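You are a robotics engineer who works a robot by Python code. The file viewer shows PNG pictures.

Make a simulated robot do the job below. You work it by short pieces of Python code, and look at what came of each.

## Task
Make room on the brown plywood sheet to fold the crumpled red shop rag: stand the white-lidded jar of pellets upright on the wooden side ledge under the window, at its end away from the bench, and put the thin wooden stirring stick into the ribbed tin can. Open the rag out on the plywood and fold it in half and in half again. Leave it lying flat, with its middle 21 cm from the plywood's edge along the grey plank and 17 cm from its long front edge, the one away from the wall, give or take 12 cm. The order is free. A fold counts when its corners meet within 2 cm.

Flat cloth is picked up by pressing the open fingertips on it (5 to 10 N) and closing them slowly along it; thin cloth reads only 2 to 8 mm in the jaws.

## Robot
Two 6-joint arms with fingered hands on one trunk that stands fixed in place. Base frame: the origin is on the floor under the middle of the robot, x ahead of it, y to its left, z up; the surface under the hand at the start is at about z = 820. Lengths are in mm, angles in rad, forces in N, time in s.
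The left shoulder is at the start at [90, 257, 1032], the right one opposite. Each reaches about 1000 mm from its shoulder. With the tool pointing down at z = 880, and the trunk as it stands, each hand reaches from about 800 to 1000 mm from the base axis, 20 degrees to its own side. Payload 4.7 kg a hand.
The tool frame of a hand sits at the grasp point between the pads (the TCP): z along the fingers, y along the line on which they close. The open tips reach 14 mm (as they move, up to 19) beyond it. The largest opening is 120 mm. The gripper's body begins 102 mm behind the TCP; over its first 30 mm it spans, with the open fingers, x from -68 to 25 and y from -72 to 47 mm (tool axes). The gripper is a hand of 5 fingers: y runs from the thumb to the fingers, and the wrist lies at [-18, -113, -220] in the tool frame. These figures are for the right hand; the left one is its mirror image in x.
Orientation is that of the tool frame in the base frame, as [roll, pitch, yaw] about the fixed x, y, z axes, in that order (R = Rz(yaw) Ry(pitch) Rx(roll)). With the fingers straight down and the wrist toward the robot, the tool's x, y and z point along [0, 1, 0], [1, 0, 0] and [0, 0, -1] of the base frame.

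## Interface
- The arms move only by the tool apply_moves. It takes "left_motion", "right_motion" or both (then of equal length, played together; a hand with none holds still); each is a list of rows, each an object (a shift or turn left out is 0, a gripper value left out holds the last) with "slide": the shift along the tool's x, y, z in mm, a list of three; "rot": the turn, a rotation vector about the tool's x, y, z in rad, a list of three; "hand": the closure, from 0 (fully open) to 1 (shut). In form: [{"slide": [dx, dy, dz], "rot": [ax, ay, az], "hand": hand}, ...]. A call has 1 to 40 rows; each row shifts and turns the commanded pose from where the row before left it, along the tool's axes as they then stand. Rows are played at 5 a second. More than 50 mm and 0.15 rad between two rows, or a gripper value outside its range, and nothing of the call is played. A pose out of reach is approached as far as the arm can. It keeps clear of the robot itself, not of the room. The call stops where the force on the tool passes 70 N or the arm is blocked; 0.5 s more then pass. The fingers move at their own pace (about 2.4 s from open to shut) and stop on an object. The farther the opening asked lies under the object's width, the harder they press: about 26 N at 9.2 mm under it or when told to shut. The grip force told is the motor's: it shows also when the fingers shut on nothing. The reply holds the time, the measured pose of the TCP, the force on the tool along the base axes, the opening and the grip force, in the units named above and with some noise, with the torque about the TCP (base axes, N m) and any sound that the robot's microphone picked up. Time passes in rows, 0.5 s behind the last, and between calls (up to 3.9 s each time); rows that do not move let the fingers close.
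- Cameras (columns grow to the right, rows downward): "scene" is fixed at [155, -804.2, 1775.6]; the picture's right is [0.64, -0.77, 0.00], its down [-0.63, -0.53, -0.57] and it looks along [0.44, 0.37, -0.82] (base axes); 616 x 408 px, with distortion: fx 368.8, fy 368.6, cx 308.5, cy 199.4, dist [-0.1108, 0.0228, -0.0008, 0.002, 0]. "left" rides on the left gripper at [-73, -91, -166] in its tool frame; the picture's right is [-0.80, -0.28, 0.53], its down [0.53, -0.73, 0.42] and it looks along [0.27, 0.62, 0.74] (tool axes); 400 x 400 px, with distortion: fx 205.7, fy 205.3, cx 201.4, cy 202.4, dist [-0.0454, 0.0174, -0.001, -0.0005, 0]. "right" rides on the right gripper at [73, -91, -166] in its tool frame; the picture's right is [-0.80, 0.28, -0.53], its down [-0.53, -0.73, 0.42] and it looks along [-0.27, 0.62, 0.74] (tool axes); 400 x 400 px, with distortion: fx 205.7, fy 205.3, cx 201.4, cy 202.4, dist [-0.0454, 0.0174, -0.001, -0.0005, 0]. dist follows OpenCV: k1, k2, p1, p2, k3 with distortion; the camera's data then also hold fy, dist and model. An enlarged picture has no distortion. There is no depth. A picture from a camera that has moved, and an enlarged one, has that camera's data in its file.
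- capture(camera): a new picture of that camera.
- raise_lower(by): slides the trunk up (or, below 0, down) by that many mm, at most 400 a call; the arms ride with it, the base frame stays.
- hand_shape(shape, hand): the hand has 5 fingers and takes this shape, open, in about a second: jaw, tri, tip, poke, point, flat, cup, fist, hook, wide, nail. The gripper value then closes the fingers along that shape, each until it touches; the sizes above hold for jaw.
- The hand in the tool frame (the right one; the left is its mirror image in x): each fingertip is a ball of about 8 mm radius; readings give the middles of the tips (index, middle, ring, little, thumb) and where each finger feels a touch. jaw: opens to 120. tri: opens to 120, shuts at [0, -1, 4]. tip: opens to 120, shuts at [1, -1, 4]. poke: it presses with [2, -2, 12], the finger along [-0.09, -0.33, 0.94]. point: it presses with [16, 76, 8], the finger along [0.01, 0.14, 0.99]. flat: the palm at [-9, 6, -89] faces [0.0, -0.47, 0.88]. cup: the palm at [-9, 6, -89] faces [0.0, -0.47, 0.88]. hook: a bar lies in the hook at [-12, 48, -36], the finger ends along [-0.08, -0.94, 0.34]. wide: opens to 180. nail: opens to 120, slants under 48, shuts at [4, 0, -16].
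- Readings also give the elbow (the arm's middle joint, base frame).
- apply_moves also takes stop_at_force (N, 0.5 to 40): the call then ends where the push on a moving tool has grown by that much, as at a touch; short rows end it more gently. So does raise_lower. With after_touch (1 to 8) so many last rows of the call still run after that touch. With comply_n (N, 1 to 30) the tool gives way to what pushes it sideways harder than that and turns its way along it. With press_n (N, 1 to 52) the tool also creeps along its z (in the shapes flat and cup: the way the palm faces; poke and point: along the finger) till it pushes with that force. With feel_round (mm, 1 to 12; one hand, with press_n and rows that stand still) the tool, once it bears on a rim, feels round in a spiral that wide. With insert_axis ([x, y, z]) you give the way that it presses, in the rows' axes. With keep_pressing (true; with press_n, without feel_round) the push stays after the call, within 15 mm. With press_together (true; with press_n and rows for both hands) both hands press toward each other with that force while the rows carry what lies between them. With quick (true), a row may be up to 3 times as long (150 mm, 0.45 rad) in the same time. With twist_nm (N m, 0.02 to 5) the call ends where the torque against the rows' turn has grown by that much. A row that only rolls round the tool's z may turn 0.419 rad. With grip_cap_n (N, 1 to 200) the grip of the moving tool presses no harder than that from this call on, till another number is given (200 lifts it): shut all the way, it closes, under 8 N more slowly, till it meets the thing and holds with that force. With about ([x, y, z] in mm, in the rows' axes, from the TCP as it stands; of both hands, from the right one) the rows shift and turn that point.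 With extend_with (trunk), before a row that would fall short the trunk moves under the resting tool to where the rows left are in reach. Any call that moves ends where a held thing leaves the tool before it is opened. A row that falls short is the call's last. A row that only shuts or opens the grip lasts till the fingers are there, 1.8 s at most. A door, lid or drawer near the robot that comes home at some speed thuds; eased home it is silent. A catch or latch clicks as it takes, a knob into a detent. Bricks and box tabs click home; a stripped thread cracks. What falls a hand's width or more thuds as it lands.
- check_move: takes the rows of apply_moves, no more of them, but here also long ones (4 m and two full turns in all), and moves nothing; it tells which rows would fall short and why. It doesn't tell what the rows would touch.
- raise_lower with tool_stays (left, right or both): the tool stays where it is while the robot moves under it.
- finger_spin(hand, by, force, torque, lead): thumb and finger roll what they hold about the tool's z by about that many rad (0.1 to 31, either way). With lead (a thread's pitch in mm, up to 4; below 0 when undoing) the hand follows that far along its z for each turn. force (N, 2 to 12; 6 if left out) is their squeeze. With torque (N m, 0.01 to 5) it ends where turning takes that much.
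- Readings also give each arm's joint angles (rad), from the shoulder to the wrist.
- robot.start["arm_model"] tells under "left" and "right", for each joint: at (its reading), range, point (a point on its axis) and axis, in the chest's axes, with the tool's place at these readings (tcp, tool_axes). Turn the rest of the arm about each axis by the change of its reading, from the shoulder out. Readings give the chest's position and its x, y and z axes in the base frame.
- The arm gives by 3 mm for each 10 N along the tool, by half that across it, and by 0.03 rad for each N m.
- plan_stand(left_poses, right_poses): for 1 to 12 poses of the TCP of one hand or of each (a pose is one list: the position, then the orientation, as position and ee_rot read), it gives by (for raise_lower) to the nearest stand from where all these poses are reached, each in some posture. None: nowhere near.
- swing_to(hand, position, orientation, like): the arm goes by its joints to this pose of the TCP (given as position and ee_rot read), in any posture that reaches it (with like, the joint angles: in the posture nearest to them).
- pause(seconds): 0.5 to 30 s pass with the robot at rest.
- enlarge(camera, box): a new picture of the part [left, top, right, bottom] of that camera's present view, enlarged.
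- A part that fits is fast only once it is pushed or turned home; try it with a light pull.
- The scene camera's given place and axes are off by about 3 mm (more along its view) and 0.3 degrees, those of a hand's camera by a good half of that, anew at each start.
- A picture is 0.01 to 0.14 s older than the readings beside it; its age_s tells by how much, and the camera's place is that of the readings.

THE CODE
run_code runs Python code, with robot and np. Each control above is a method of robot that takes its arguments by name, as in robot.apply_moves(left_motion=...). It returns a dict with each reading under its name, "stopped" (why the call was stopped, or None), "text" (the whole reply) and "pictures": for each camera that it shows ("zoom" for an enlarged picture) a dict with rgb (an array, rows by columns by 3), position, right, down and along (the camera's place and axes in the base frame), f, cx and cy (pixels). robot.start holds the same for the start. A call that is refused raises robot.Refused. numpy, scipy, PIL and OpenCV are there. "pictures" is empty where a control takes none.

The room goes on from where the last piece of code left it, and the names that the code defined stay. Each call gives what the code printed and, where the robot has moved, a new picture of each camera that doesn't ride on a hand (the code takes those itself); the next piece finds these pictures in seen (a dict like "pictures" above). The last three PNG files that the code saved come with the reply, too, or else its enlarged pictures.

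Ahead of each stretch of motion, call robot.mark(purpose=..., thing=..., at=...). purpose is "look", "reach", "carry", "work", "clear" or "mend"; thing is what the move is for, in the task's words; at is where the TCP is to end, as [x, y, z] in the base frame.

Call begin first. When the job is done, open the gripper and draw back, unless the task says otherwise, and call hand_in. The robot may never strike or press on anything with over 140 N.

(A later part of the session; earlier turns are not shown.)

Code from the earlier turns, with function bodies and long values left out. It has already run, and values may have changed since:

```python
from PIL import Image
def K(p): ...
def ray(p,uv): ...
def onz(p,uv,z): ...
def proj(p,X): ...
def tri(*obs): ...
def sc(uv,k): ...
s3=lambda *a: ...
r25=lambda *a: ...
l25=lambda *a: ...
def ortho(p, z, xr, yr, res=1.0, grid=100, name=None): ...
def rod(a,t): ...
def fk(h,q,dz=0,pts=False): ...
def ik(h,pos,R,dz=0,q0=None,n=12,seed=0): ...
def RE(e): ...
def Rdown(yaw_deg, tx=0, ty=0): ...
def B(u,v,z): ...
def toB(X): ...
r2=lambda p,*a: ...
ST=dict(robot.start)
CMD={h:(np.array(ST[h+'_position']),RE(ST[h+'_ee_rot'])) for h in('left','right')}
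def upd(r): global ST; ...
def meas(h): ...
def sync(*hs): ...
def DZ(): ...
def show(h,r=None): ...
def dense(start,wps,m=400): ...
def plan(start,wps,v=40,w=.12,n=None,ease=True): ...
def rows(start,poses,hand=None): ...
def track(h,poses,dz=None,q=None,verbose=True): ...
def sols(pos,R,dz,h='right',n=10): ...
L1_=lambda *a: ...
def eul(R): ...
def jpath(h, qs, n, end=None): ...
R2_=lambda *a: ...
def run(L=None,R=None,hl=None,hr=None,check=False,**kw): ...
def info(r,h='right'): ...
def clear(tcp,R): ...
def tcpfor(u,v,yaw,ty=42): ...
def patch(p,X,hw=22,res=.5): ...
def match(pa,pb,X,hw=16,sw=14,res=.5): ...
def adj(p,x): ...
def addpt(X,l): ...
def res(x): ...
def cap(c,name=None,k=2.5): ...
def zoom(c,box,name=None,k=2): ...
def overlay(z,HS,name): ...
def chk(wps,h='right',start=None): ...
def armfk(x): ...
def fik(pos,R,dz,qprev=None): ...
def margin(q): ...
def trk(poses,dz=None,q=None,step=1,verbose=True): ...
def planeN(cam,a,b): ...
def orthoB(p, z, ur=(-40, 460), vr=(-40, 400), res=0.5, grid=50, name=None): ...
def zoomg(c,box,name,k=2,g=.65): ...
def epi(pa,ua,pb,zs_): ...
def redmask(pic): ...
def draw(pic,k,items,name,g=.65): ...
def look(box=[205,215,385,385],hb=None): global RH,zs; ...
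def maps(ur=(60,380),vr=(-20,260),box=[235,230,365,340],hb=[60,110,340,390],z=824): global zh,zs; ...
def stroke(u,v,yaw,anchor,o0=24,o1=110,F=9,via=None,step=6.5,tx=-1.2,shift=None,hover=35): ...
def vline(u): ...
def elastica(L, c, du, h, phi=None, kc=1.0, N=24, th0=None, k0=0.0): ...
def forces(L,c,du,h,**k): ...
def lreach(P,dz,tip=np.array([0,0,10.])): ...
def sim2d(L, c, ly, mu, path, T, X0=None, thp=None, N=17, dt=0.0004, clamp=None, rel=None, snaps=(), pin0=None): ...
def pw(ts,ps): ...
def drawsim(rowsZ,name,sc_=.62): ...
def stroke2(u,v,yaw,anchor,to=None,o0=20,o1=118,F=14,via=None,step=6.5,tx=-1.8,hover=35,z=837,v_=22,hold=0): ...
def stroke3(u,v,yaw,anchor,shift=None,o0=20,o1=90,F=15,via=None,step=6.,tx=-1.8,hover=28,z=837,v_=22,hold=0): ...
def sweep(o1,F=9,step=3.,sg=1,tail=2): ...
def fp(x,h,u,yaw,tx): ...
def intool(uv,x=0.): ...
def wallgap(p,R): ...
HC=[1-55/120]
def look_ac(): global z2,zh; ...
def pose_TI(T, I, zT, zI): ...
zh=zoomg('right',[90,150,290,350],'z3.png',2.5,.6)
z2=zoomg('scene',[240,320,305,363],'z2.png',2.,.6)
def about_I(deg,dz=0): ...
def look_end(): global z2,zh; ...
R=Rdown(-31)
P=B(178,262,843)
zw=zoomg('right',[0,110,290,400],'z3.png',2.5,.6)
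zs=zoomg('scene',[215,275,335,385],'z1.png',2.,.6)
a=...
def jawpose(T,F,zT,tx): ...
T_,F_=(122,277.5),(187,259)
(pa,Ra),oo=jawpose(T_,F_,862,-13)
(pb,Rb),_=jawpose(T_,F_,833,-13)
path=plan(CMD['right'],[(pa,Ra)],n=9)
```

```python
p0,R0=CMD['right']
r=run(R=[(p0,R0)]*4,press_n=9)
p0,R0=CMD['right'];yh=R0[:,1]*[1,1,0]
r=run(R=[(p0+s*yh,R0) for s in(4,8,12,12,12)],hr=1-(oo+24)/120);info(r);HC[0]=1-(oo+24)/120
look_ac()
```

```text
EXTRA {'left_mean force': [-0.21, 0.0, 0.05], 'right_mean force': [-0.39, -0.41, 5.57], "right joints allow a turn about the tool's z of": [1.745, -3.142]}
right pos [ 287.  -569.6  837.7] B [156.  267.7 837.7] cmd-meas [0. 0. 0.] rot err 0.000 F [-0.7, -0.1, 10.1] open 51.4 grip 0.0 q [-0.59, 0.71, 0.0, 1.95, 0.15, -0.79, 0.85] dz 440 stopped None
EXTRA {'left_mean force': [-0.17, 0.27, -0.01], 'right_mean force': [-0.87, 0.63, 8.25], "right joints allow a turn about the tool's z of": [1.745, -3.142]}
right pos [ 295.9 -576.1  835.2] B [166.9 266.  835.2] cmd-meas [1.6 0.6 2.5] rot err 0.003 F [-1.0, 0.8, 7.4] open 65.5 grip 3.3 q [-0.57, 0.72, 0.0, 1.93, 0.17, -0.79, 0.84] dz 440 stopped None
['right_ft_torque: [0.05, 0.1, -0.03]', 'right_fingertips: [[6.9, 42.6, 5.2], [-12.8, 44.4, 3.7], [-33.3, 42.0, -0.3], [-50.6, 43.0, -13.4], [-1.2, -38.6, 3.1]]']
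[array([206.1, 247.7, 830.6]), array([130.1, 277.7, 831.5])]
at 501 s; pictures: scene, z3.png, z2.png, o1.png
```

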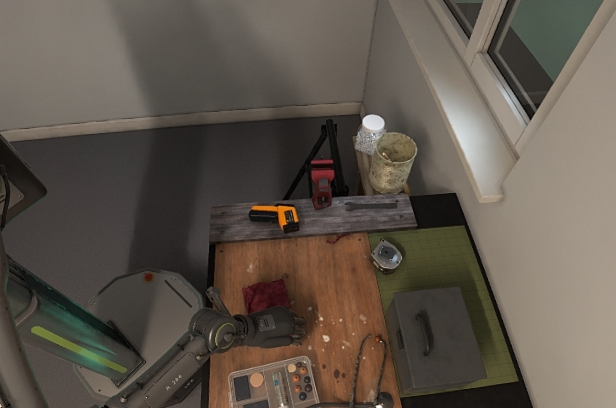

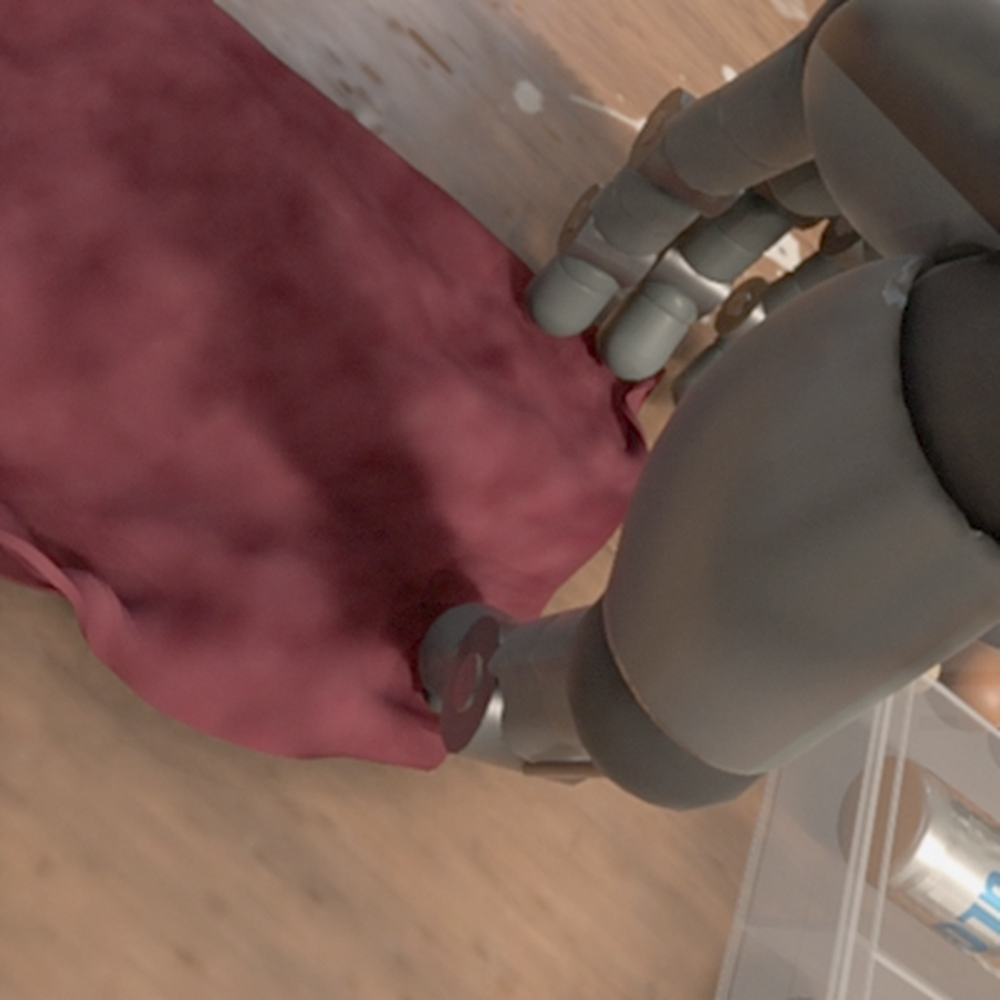

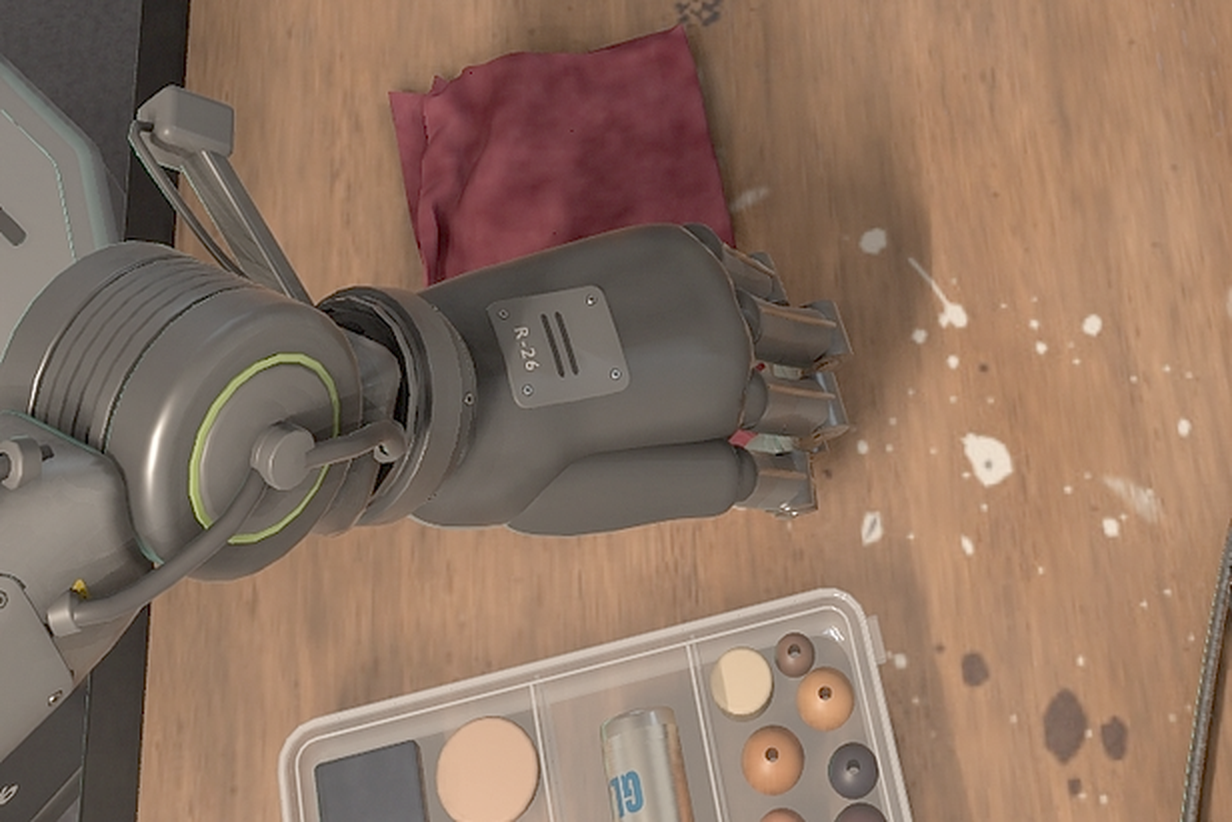

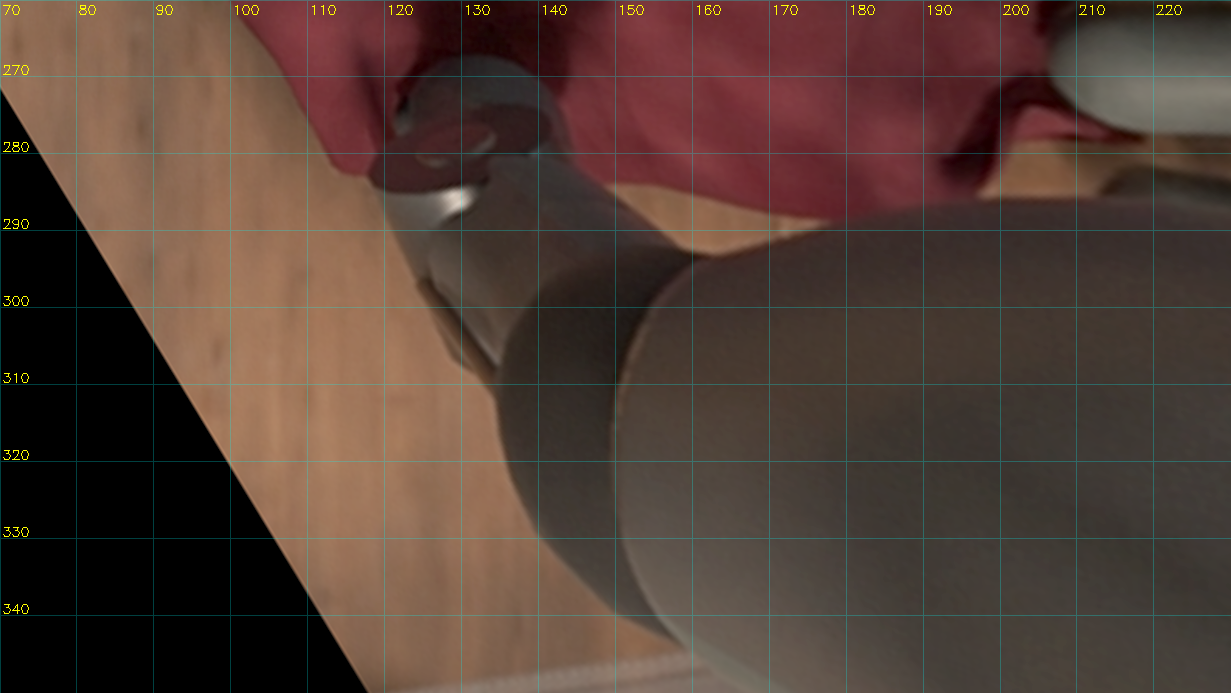

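```python
p0,R0=CMD['right'];yh=R0[:,1]*[1,1,0]
r=run(R=[(p0+s*yh,R0) for s in(2,4,4,4)],grip_cap_n=1);info(r)
look_ac()
```

```text
EXTRA {'left_mean force': [-0.39, 0.07, -0.17], 'right_mean force': [-1.44, 1.54, 6.17], "right joints allow a turn about the tool's z of": [1.745, -3.142]}
right pos [ 299.2 -577.6  835.8] B [170.3 264.7 835.8] cmd-meas [1.8 0.2 1.9] rot err 0.002 F [-1.2, 1.3, 4.9] open 61.1 grip 0.8 q [-0.56, 0.72, 0.0, 1.93, 0.17, -0.79, 0.84] dz 440 stopped None
['right_ft_torque: [0.05, 0.08, 0.0]', 'right_fingertips: [[6.8, 39.6, 4.9], [-13.2, 39.1, 5.2], [-32.7, 35.0, -0.1], [-51.8, 38.3, -14.3], [-0.2, -40.4, 3.2]]']
[array([206.6, 247.5, 831.5]), array([131.5, 275.9, 832. ])]
at 502 s; pictures: scene, z3.png, z2.png, o1.png
```

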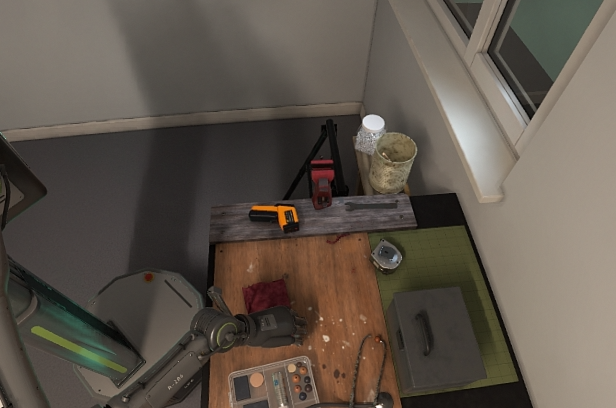

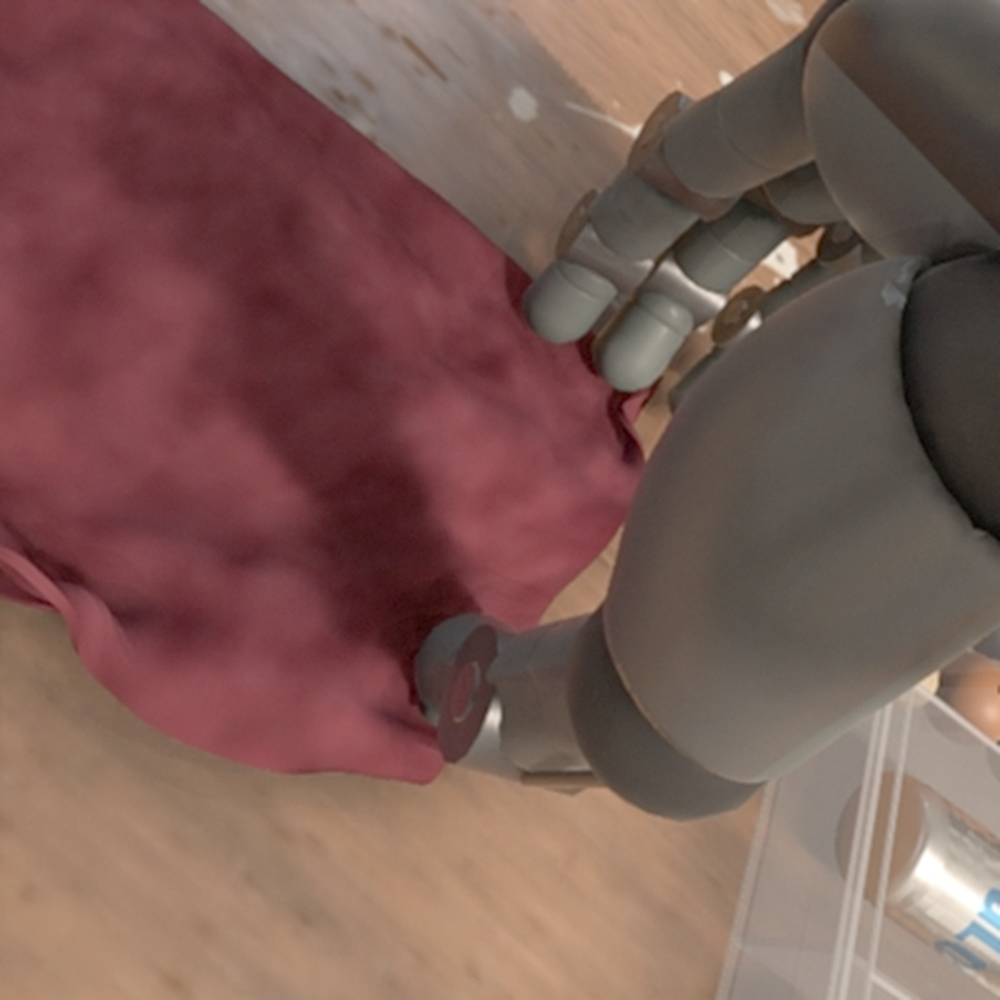

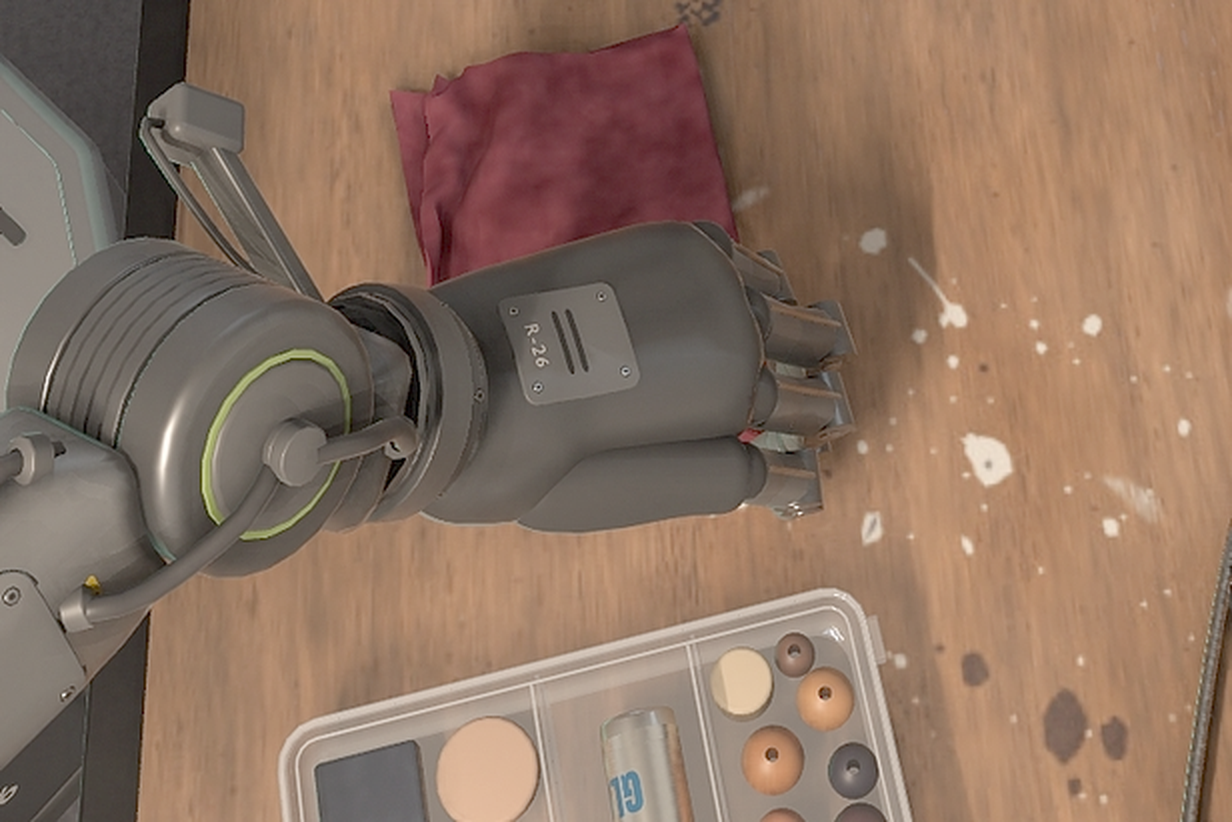

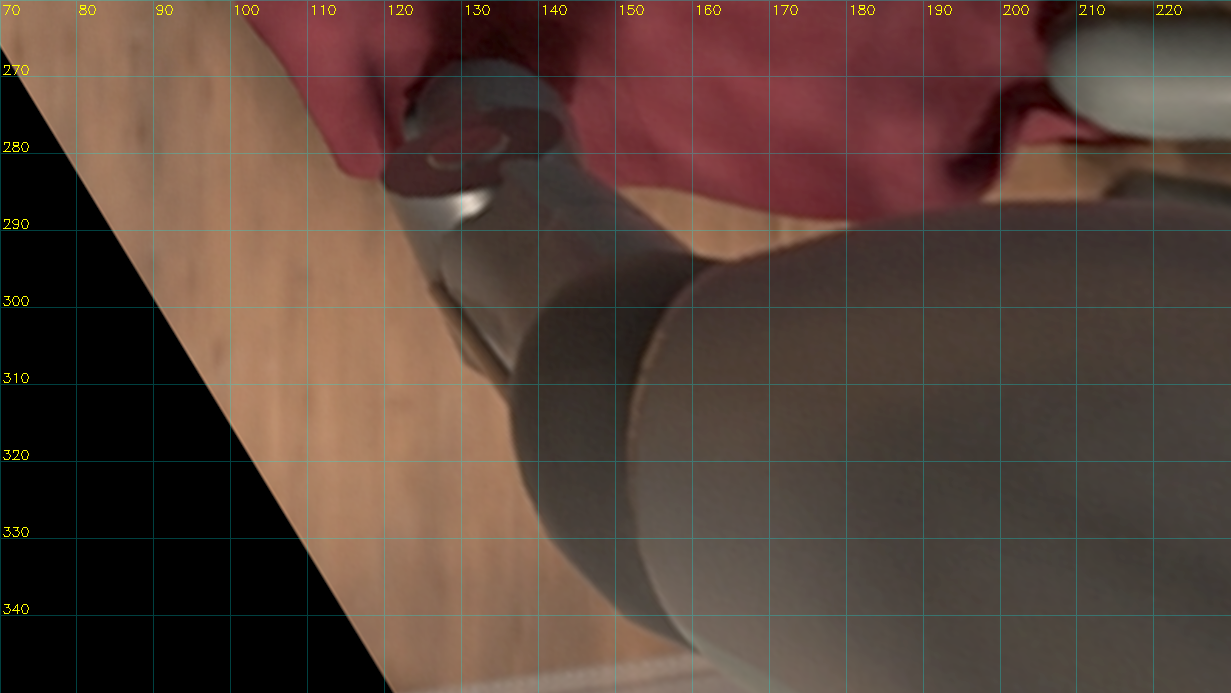

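```python
p0,R0=CMD['right'];yh=R0[:,1]*[1,1,0]
ps=[(p0+s*yh+[0,0,-1],R0) for s in(5,10,15,20,25,29,29)]
p1=ps[-1][0]+[0,0,-2.5]
ps+=plan((p1,R0),[(p1+[0,0,40],R0),(B(180,228,895),Rdown(-31))],v=24)
r=run(R=ps,hr=0.0);sync('right')
look_end()
```

```text
EXTRA {"right joints allow a turn about the tool's z of": [1.222, -2.967]}
right pos [ 330.2 -559.6  891.2] B [179.5 230.1 891.2] cmd-meas [1.9 1.1 3.8] rot err 0.007 F [0.0, -0.1, -0.2] open 114.3 grip 0.0 q [-0.52, 0.79, 0.0, 2.08, 0.2, -1.0, 0.92] dz 440 stopped None
at 505 s; pictures: scene, z3.png, z2.png, o1.png
```

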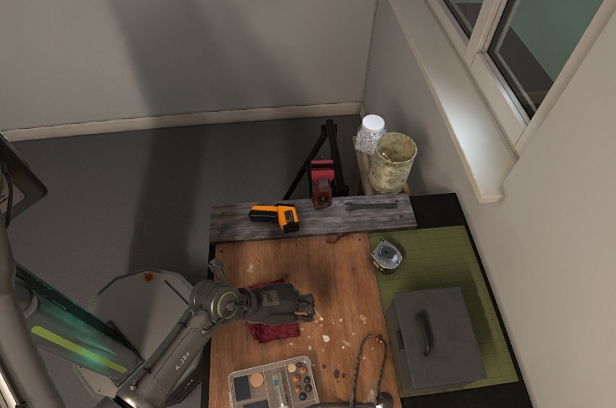

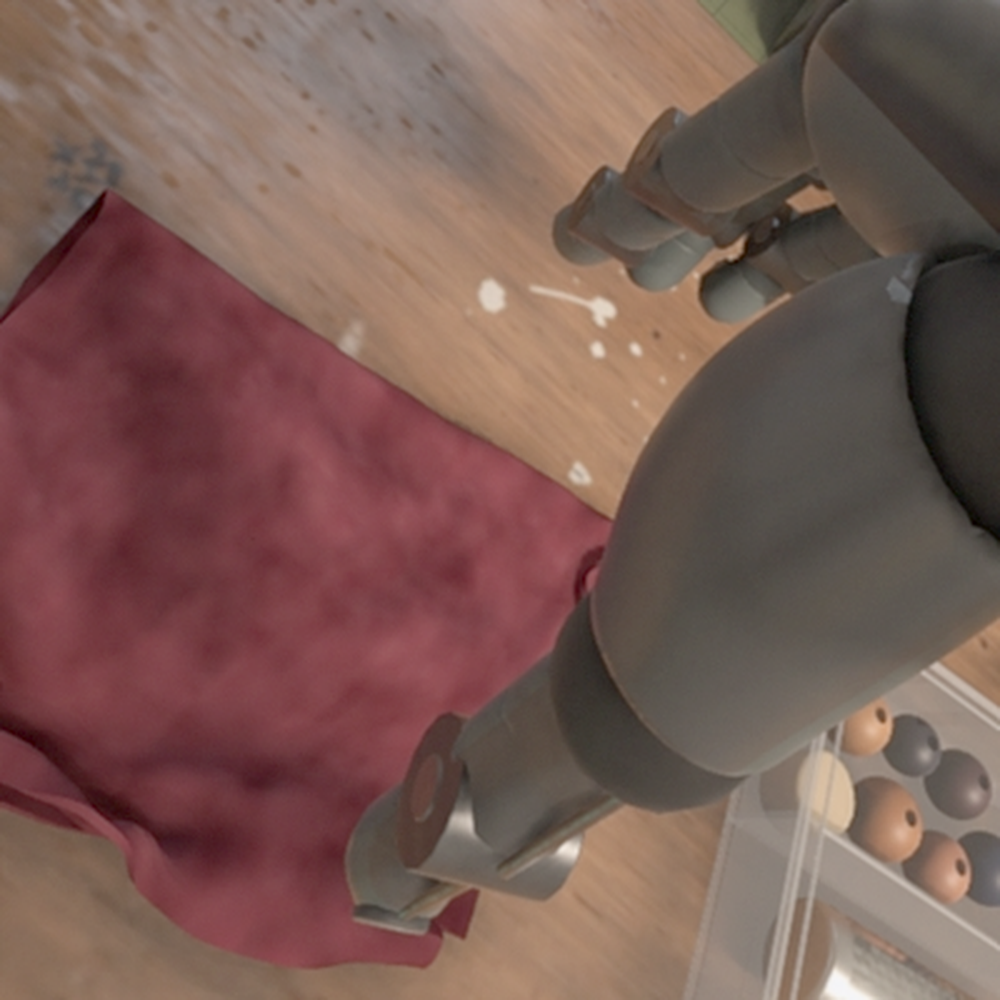

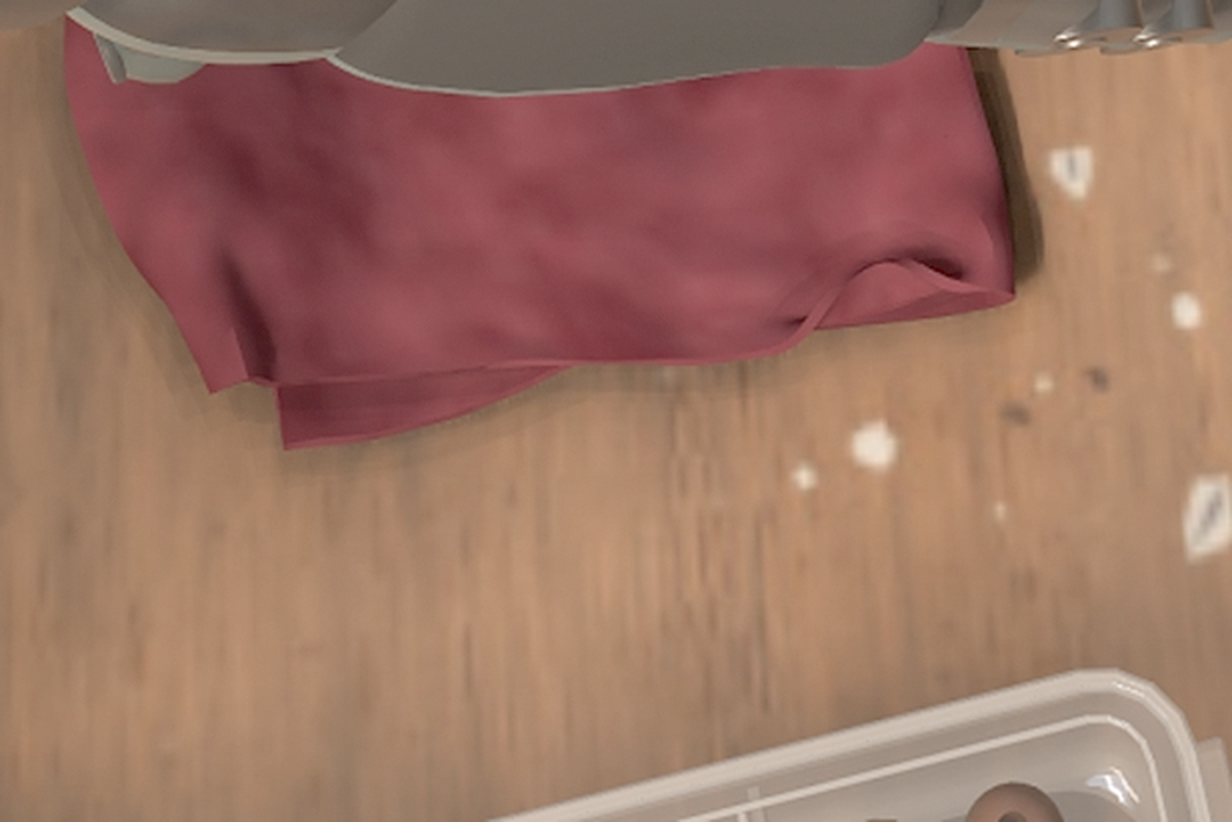

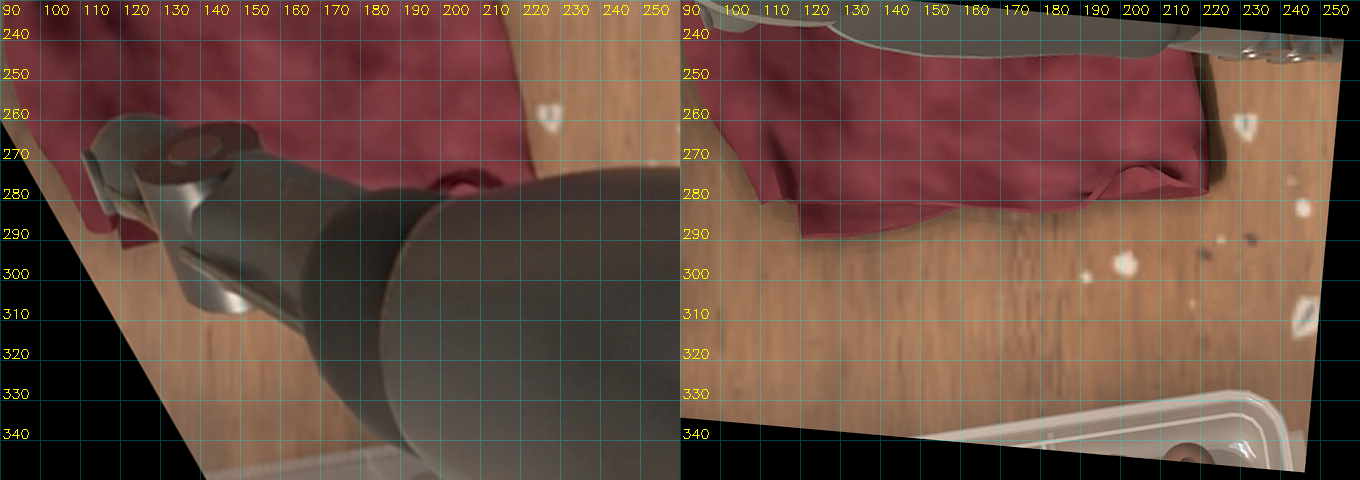

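```python
zw=zoomg('right',[0,110,290,400],'z3.png',2.5,.6)
zq=zoomg('right',[0,230,110,340],'z2.png',2.5,.6)
Image.fromarray(orthoB(zw,825,(40,250),(90,330),res=.25,grid=20)).save('o1.png')
print(toB(np.array(zw['position'])))
for nm,a,b in [('C',(466,938),(285,449)),('A',(428,966),(211,392))]:
    X,e=tri((zh,np.array(a)/2.5),(z2,np.array(b)/2));print(nm,toB(X).round(1),e)
```

```text
[  70.6  182.  1055.2]
C [120.5 290.6 829.1] [0.5, 0.5]
A [111.1 283.5 834.4] [0.5, 0.5]
at 505 s; pictures: z3.png, z2.png, o1.png
```

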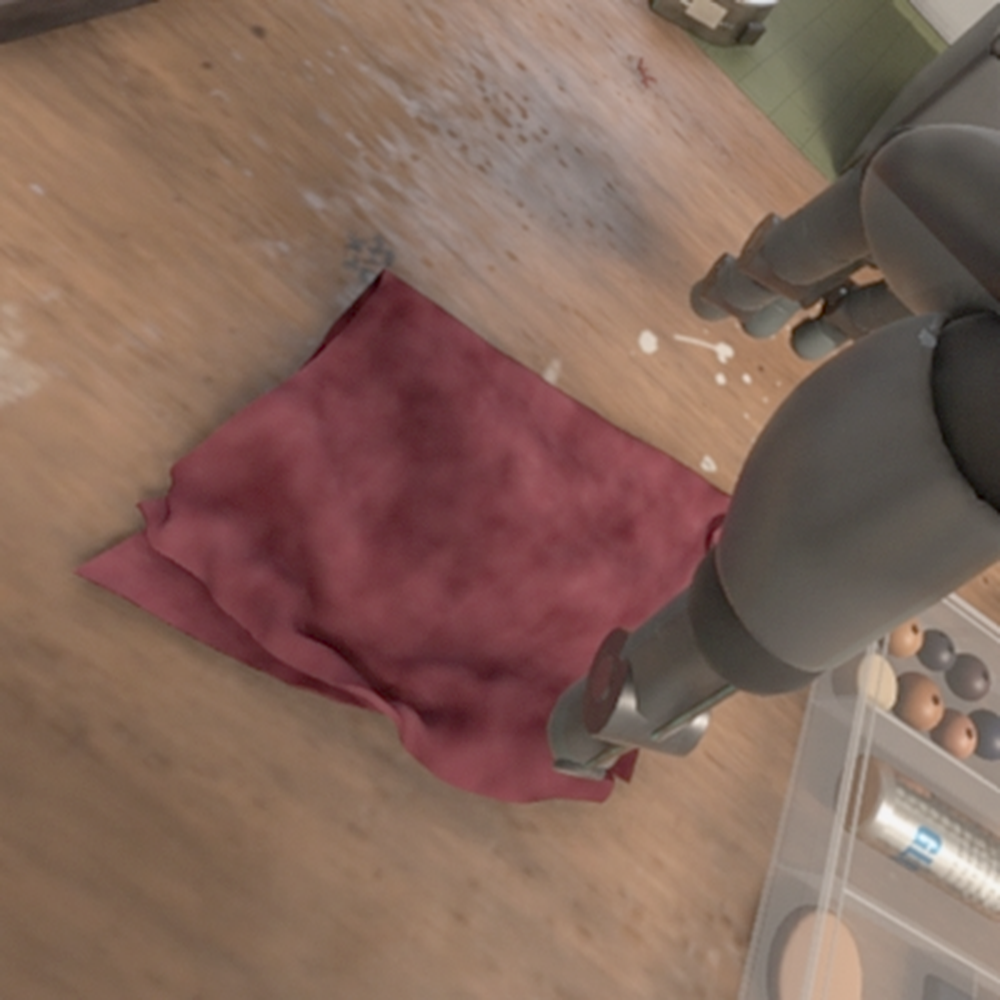

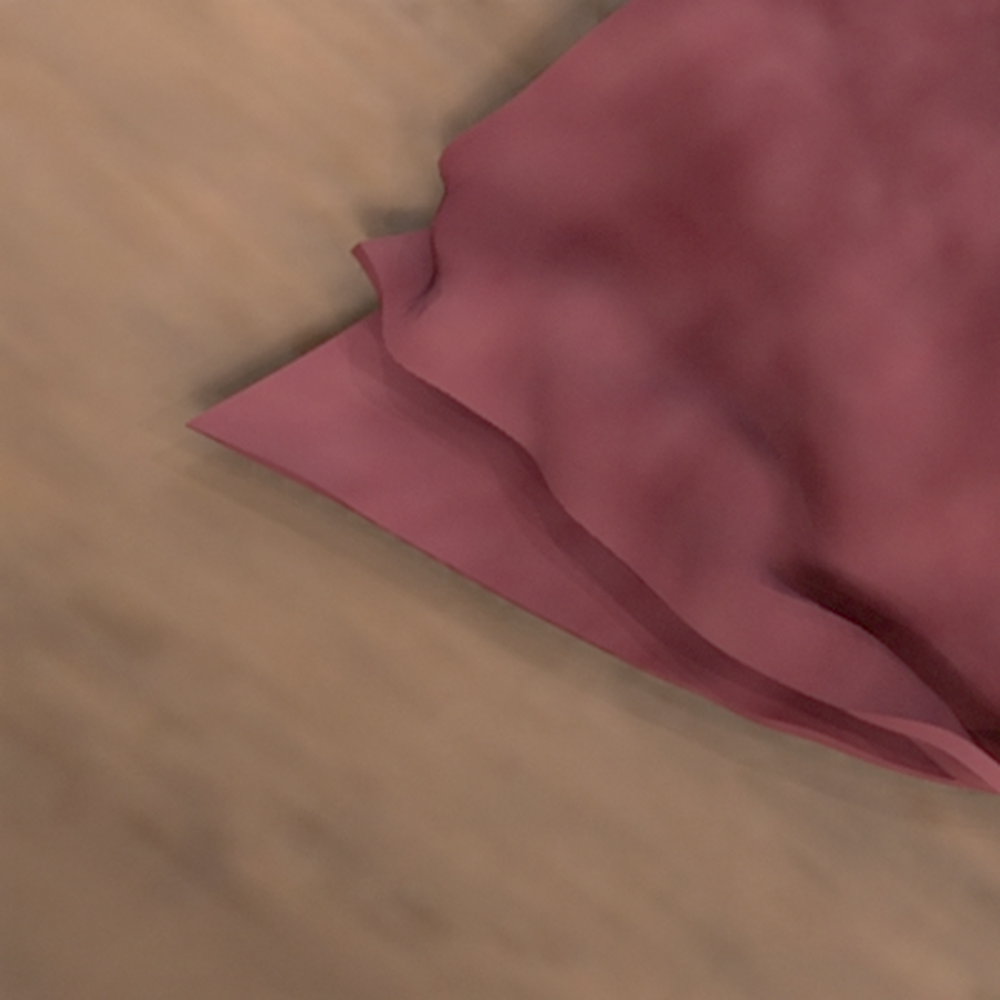

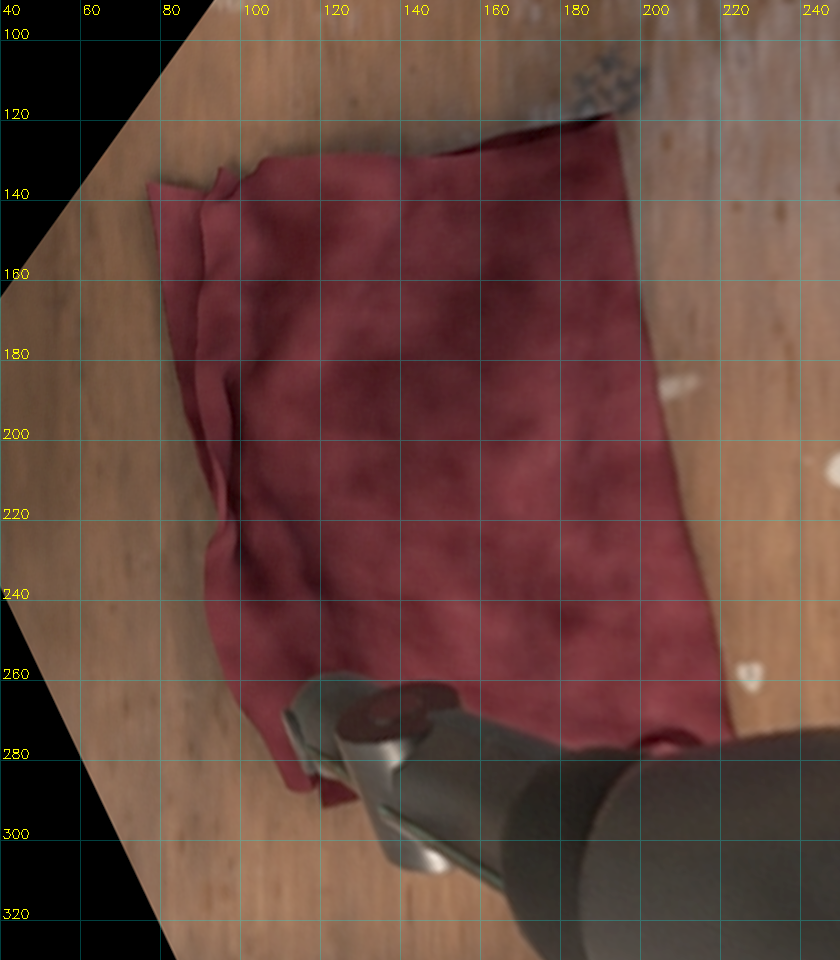

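```python
robot.mark(purpose='mend',thing='red shop rag',at=[float(x) for x in B(110,139,836)])
(pb,Rb),oo=jawpose((136,136.5),(178,131.5),833.5,0.5)
path=plan(CMD['right'],[(pb+[0,0,32],Rb),(pb,Rb)],n=13)
if run(R=path,check=True):
    r=run(R=path,hr=1-oo/120,grip_cap_n=200)
    if abs(ST['right_opening']-oo)<4 and not r['stopped']:
        p0,R0=CMD['right'];yh=R0[:,1]*[1,1,0]
        os_=np.r_[[oo]*4,np.linspace(oo,120,13)[1:]]
        r=run(R=[(p0-(o-oo)/2*yh,R0) for o in os_],hr=[None]*4+list(1-os_[4:]/120),press_n=9);info(r)
        zw=zoomg('right',[60,130,330,400],'z3.png',2.5,.6)
        zs=zoomg('scene',[215,255,335,365],'z1.png',2.,.6)
        Image.fromarray(np.hstack([orthoB(p,825,(30,250),(90,330),res=.35,grid=20) for p in (zw,zs)])).save('o1.png')
```

```text
every row is in reach
EXTRA {"right joints allow a turn about the tool's z of": [1.222, -2.967]}
right pos [ 383.  -476.3  836.9] B [157.9 133.9 836.9] cmd-meas [-0.6  0.2 -0.1] rot err 0.007 F [1.2, 0.7, 1.1] open 27.3 grip 0.1 q [-0.34, 0.4, 0.0, 2.0, -0.04, -1.18, 0.81] dz 441 stopped None
EXTRA {"right joints allow a turn about the tool's z of": [1.222, -2.967]}
right pos [ 346.2 -446.5  836.1] B [110.8 138.8 836.1] cmd-meas [0. 0. 0.] rot err 0.000 F [-0.3, 0.0, 0.3] open 112.5 grip 0.1 q [-0.42, 0.32, 0.0, 2.09, -0.11, -1.17, 0.77] dz 440 stopped None
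['right_ft_torque: [-0.01, -0.01, -0.02]', 'right_fingertips: [[7.6, 63.3, 4.9], [-13.1, 69.8, 3.4], [-32.6, 63.7, 0.1], [-51.6, 63.2, -20.3], [0.0, -65.0, 3.6]]']
at 513 s; pictures: scene, z3.png, z1.png, o1.png
```

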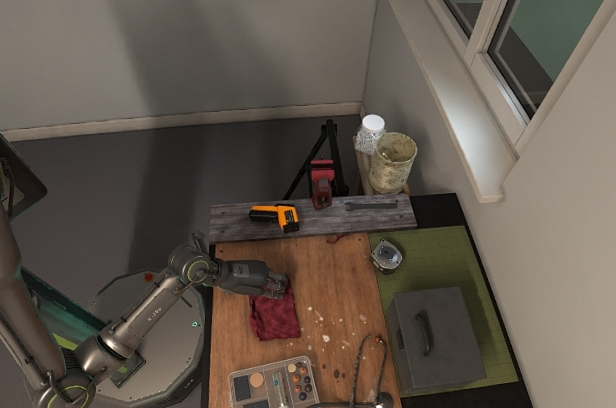

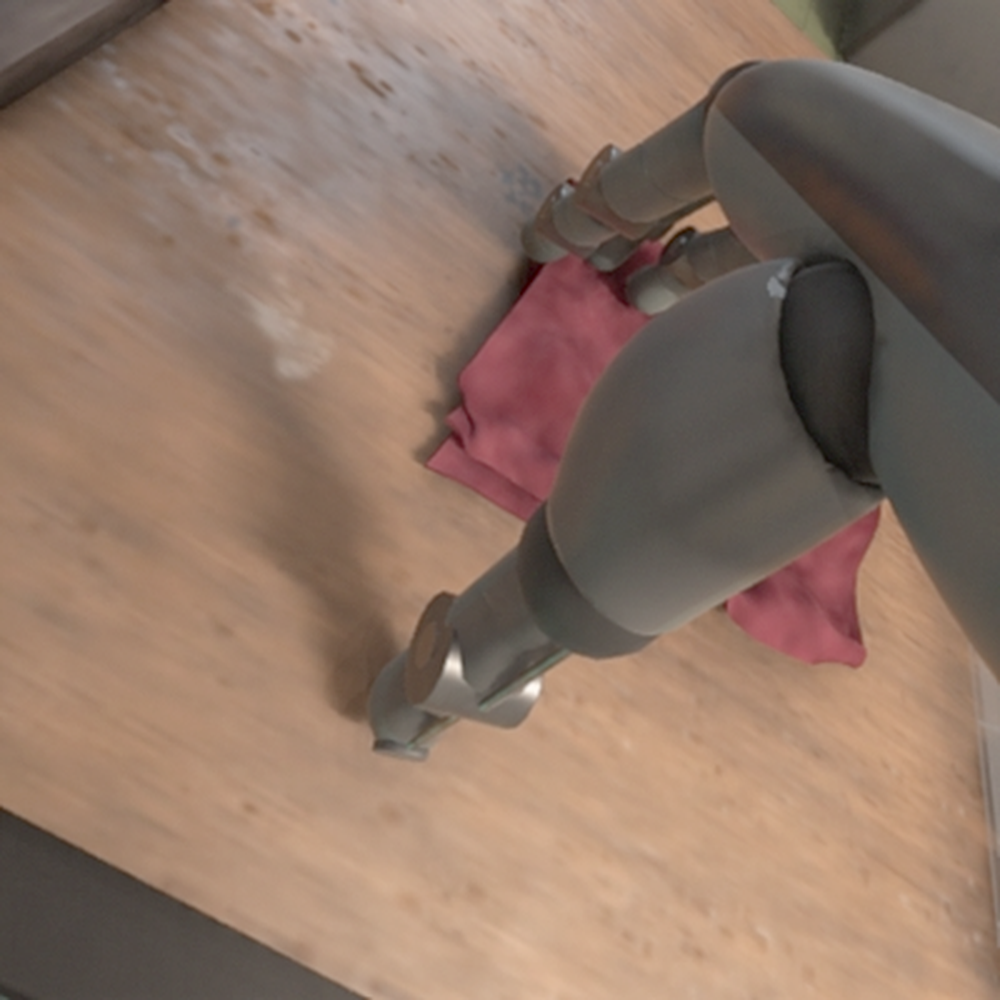

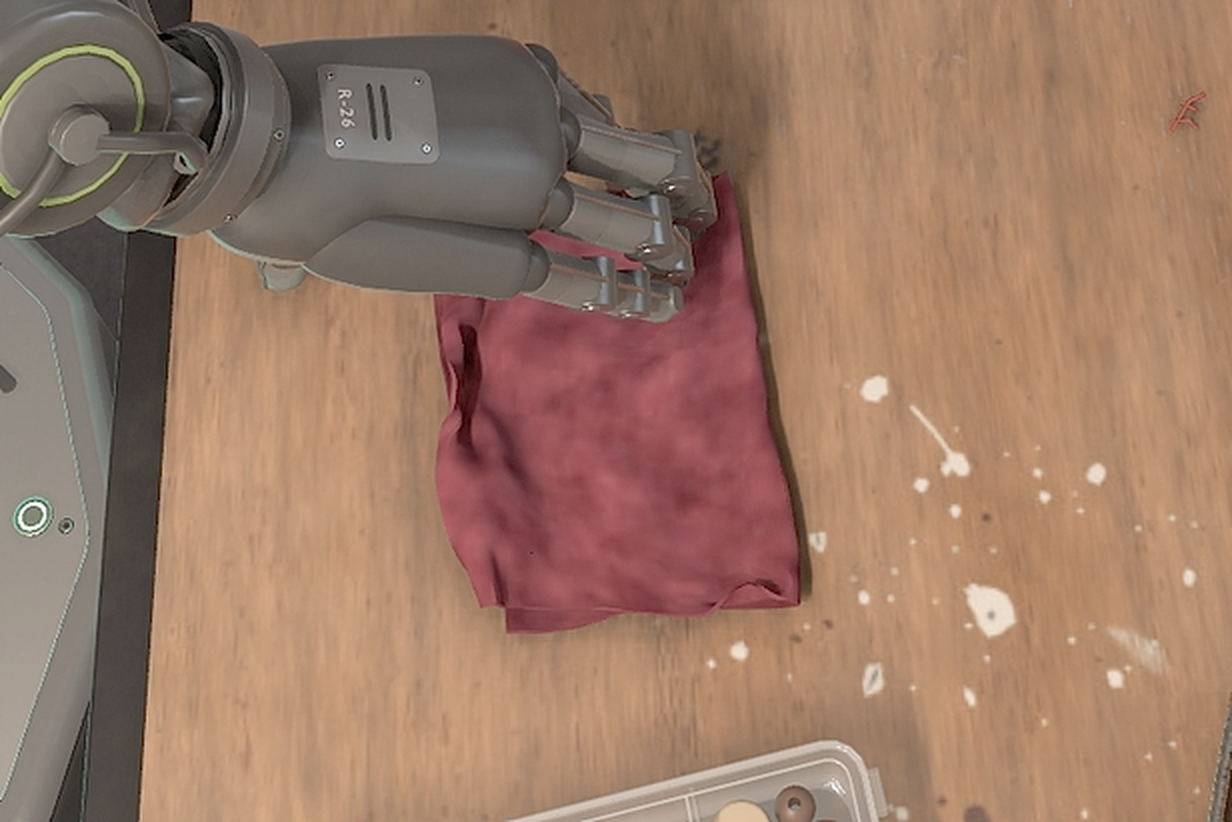

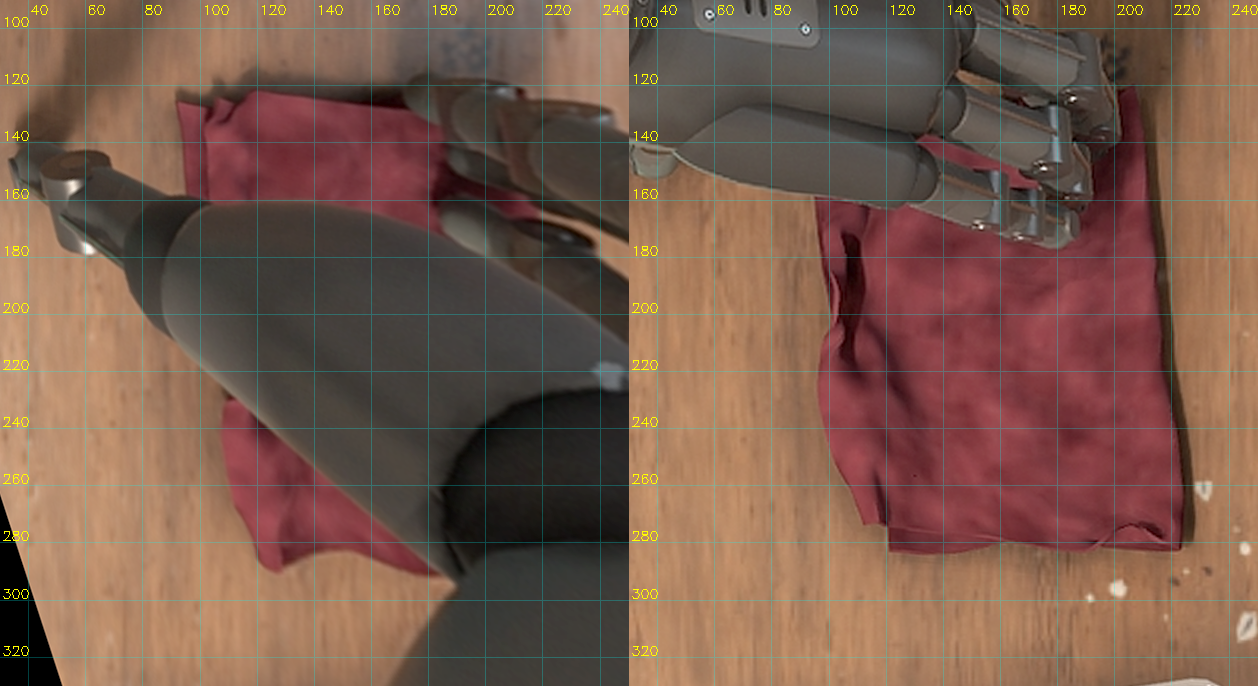

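```python
p0,R0=CMD['right']
(pb,Rb),oo=jawpose((139,131.5),(183,131),833,-0.2)
path=plan((p0,R0),[(p0+[0,0,28],R0),(pb+[0,0,32],Rb),(pb,Rb)],n=14)
r=run(R=path,hr=[None]*2+[1-oo/120]*12)
if abs(ST['right_opening']-oo)<4 and not r['stopped']:
    p0,R0=CMD['right']
    r=run(R=[(p0,R0)]*5,press_n=11);info(r)
    p0,R0=CMD['right'];yh=R0[:,1]*[1,1,0]
    r=run(R=[(p0-s*yh,R0) for s in np.r_[np.linspace(0,(120-oo)/2,10)[1:],(120-oo)/2]],hr=0.0);info(r)
def look_bd():
    global zw,zs
    zw=zoomg('right',[60,130,330,400],'z3.png',2.5,.6)
    zs=zoomg('scene',[215,255,335,365],'z1.png',2.,.6)
    Image.fromarray(np.hstack([orthoB(p,825,(30,250),(90,330),res=.35,grid=20) for p in (zw,zs)])).save('o1.png')
look_bd()
```

```text
EXTRA {"right joints allow a turn about the tool's z of": [1.222, -3.142]}
right pos [ 388.3 -477.4  837.4] B [162.4 130.9 837.4] cmd-meas [-1.2  0.4 -0.8] rot err 0.005 F [-0.5, -1.2, 1.0] open 26.3 grip 0.1 q [-0.31, 0.37, 0.0, 2.0, -0.13, -1.25, 0.9] dz 441 stopped None
EXTRA {'left_mean force': [-0.09, -0.09, 0.23], 'right_mean force': [0.6, -0.93, 7.54], "right joints allow a turn about the tool's z of": [1.222, -3.142]}
right pos [ 388.8 -477.1  833.4] B [162.6 130.3 833.4] cmd-meas [0. 0. 0.] rot err 0.000 F [1.6, -1.2, 8.4] open 26.8 grip 5.1 q [-0.31, 0.36, 0.0, 1.99, -0.14, -1.24, 0.89] dz 440 stopped None
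['right_ft_torque: [-0.12, -0.04, 0.06]', 'right_fingertips: [[7.3, 17.1, 2.6], [-12.9, 18.7, 3.3], [-33.0, 17.2, 0.4], [-50.7, 18.1, -15.0], [1.4, -12.7, 1.3]]']
EXTRA {"right joints allow a turn about the tool's z of": [1.222, -3.142]}
right pos [ 355.5 -446.5  834.4] B [117.4 132.2 834.4] cmd-meas [ 0.2  2.  -1. ] rot err 0.013 F [1.5, -2.8, 7.4] open 114.8 grip 0.1 q [-0.39, 0.26, 0.0, 2.07, -0.22, -1.22, 0.85] dz 441 stopped None
['right_ft_torque: [-0.46, -0.29, 0.0]', 'right_fingertips: [[7.2, 67.9, 4.1], [-13.0, 69.0, 4.7], [-32.8, 68.8, 0.5], [-50.7, 65.1, -21.4], [-0.3, -68.6, 1.9]]']
at 521 s; pictures: scene, z3.png, z1.png, o1.png
```

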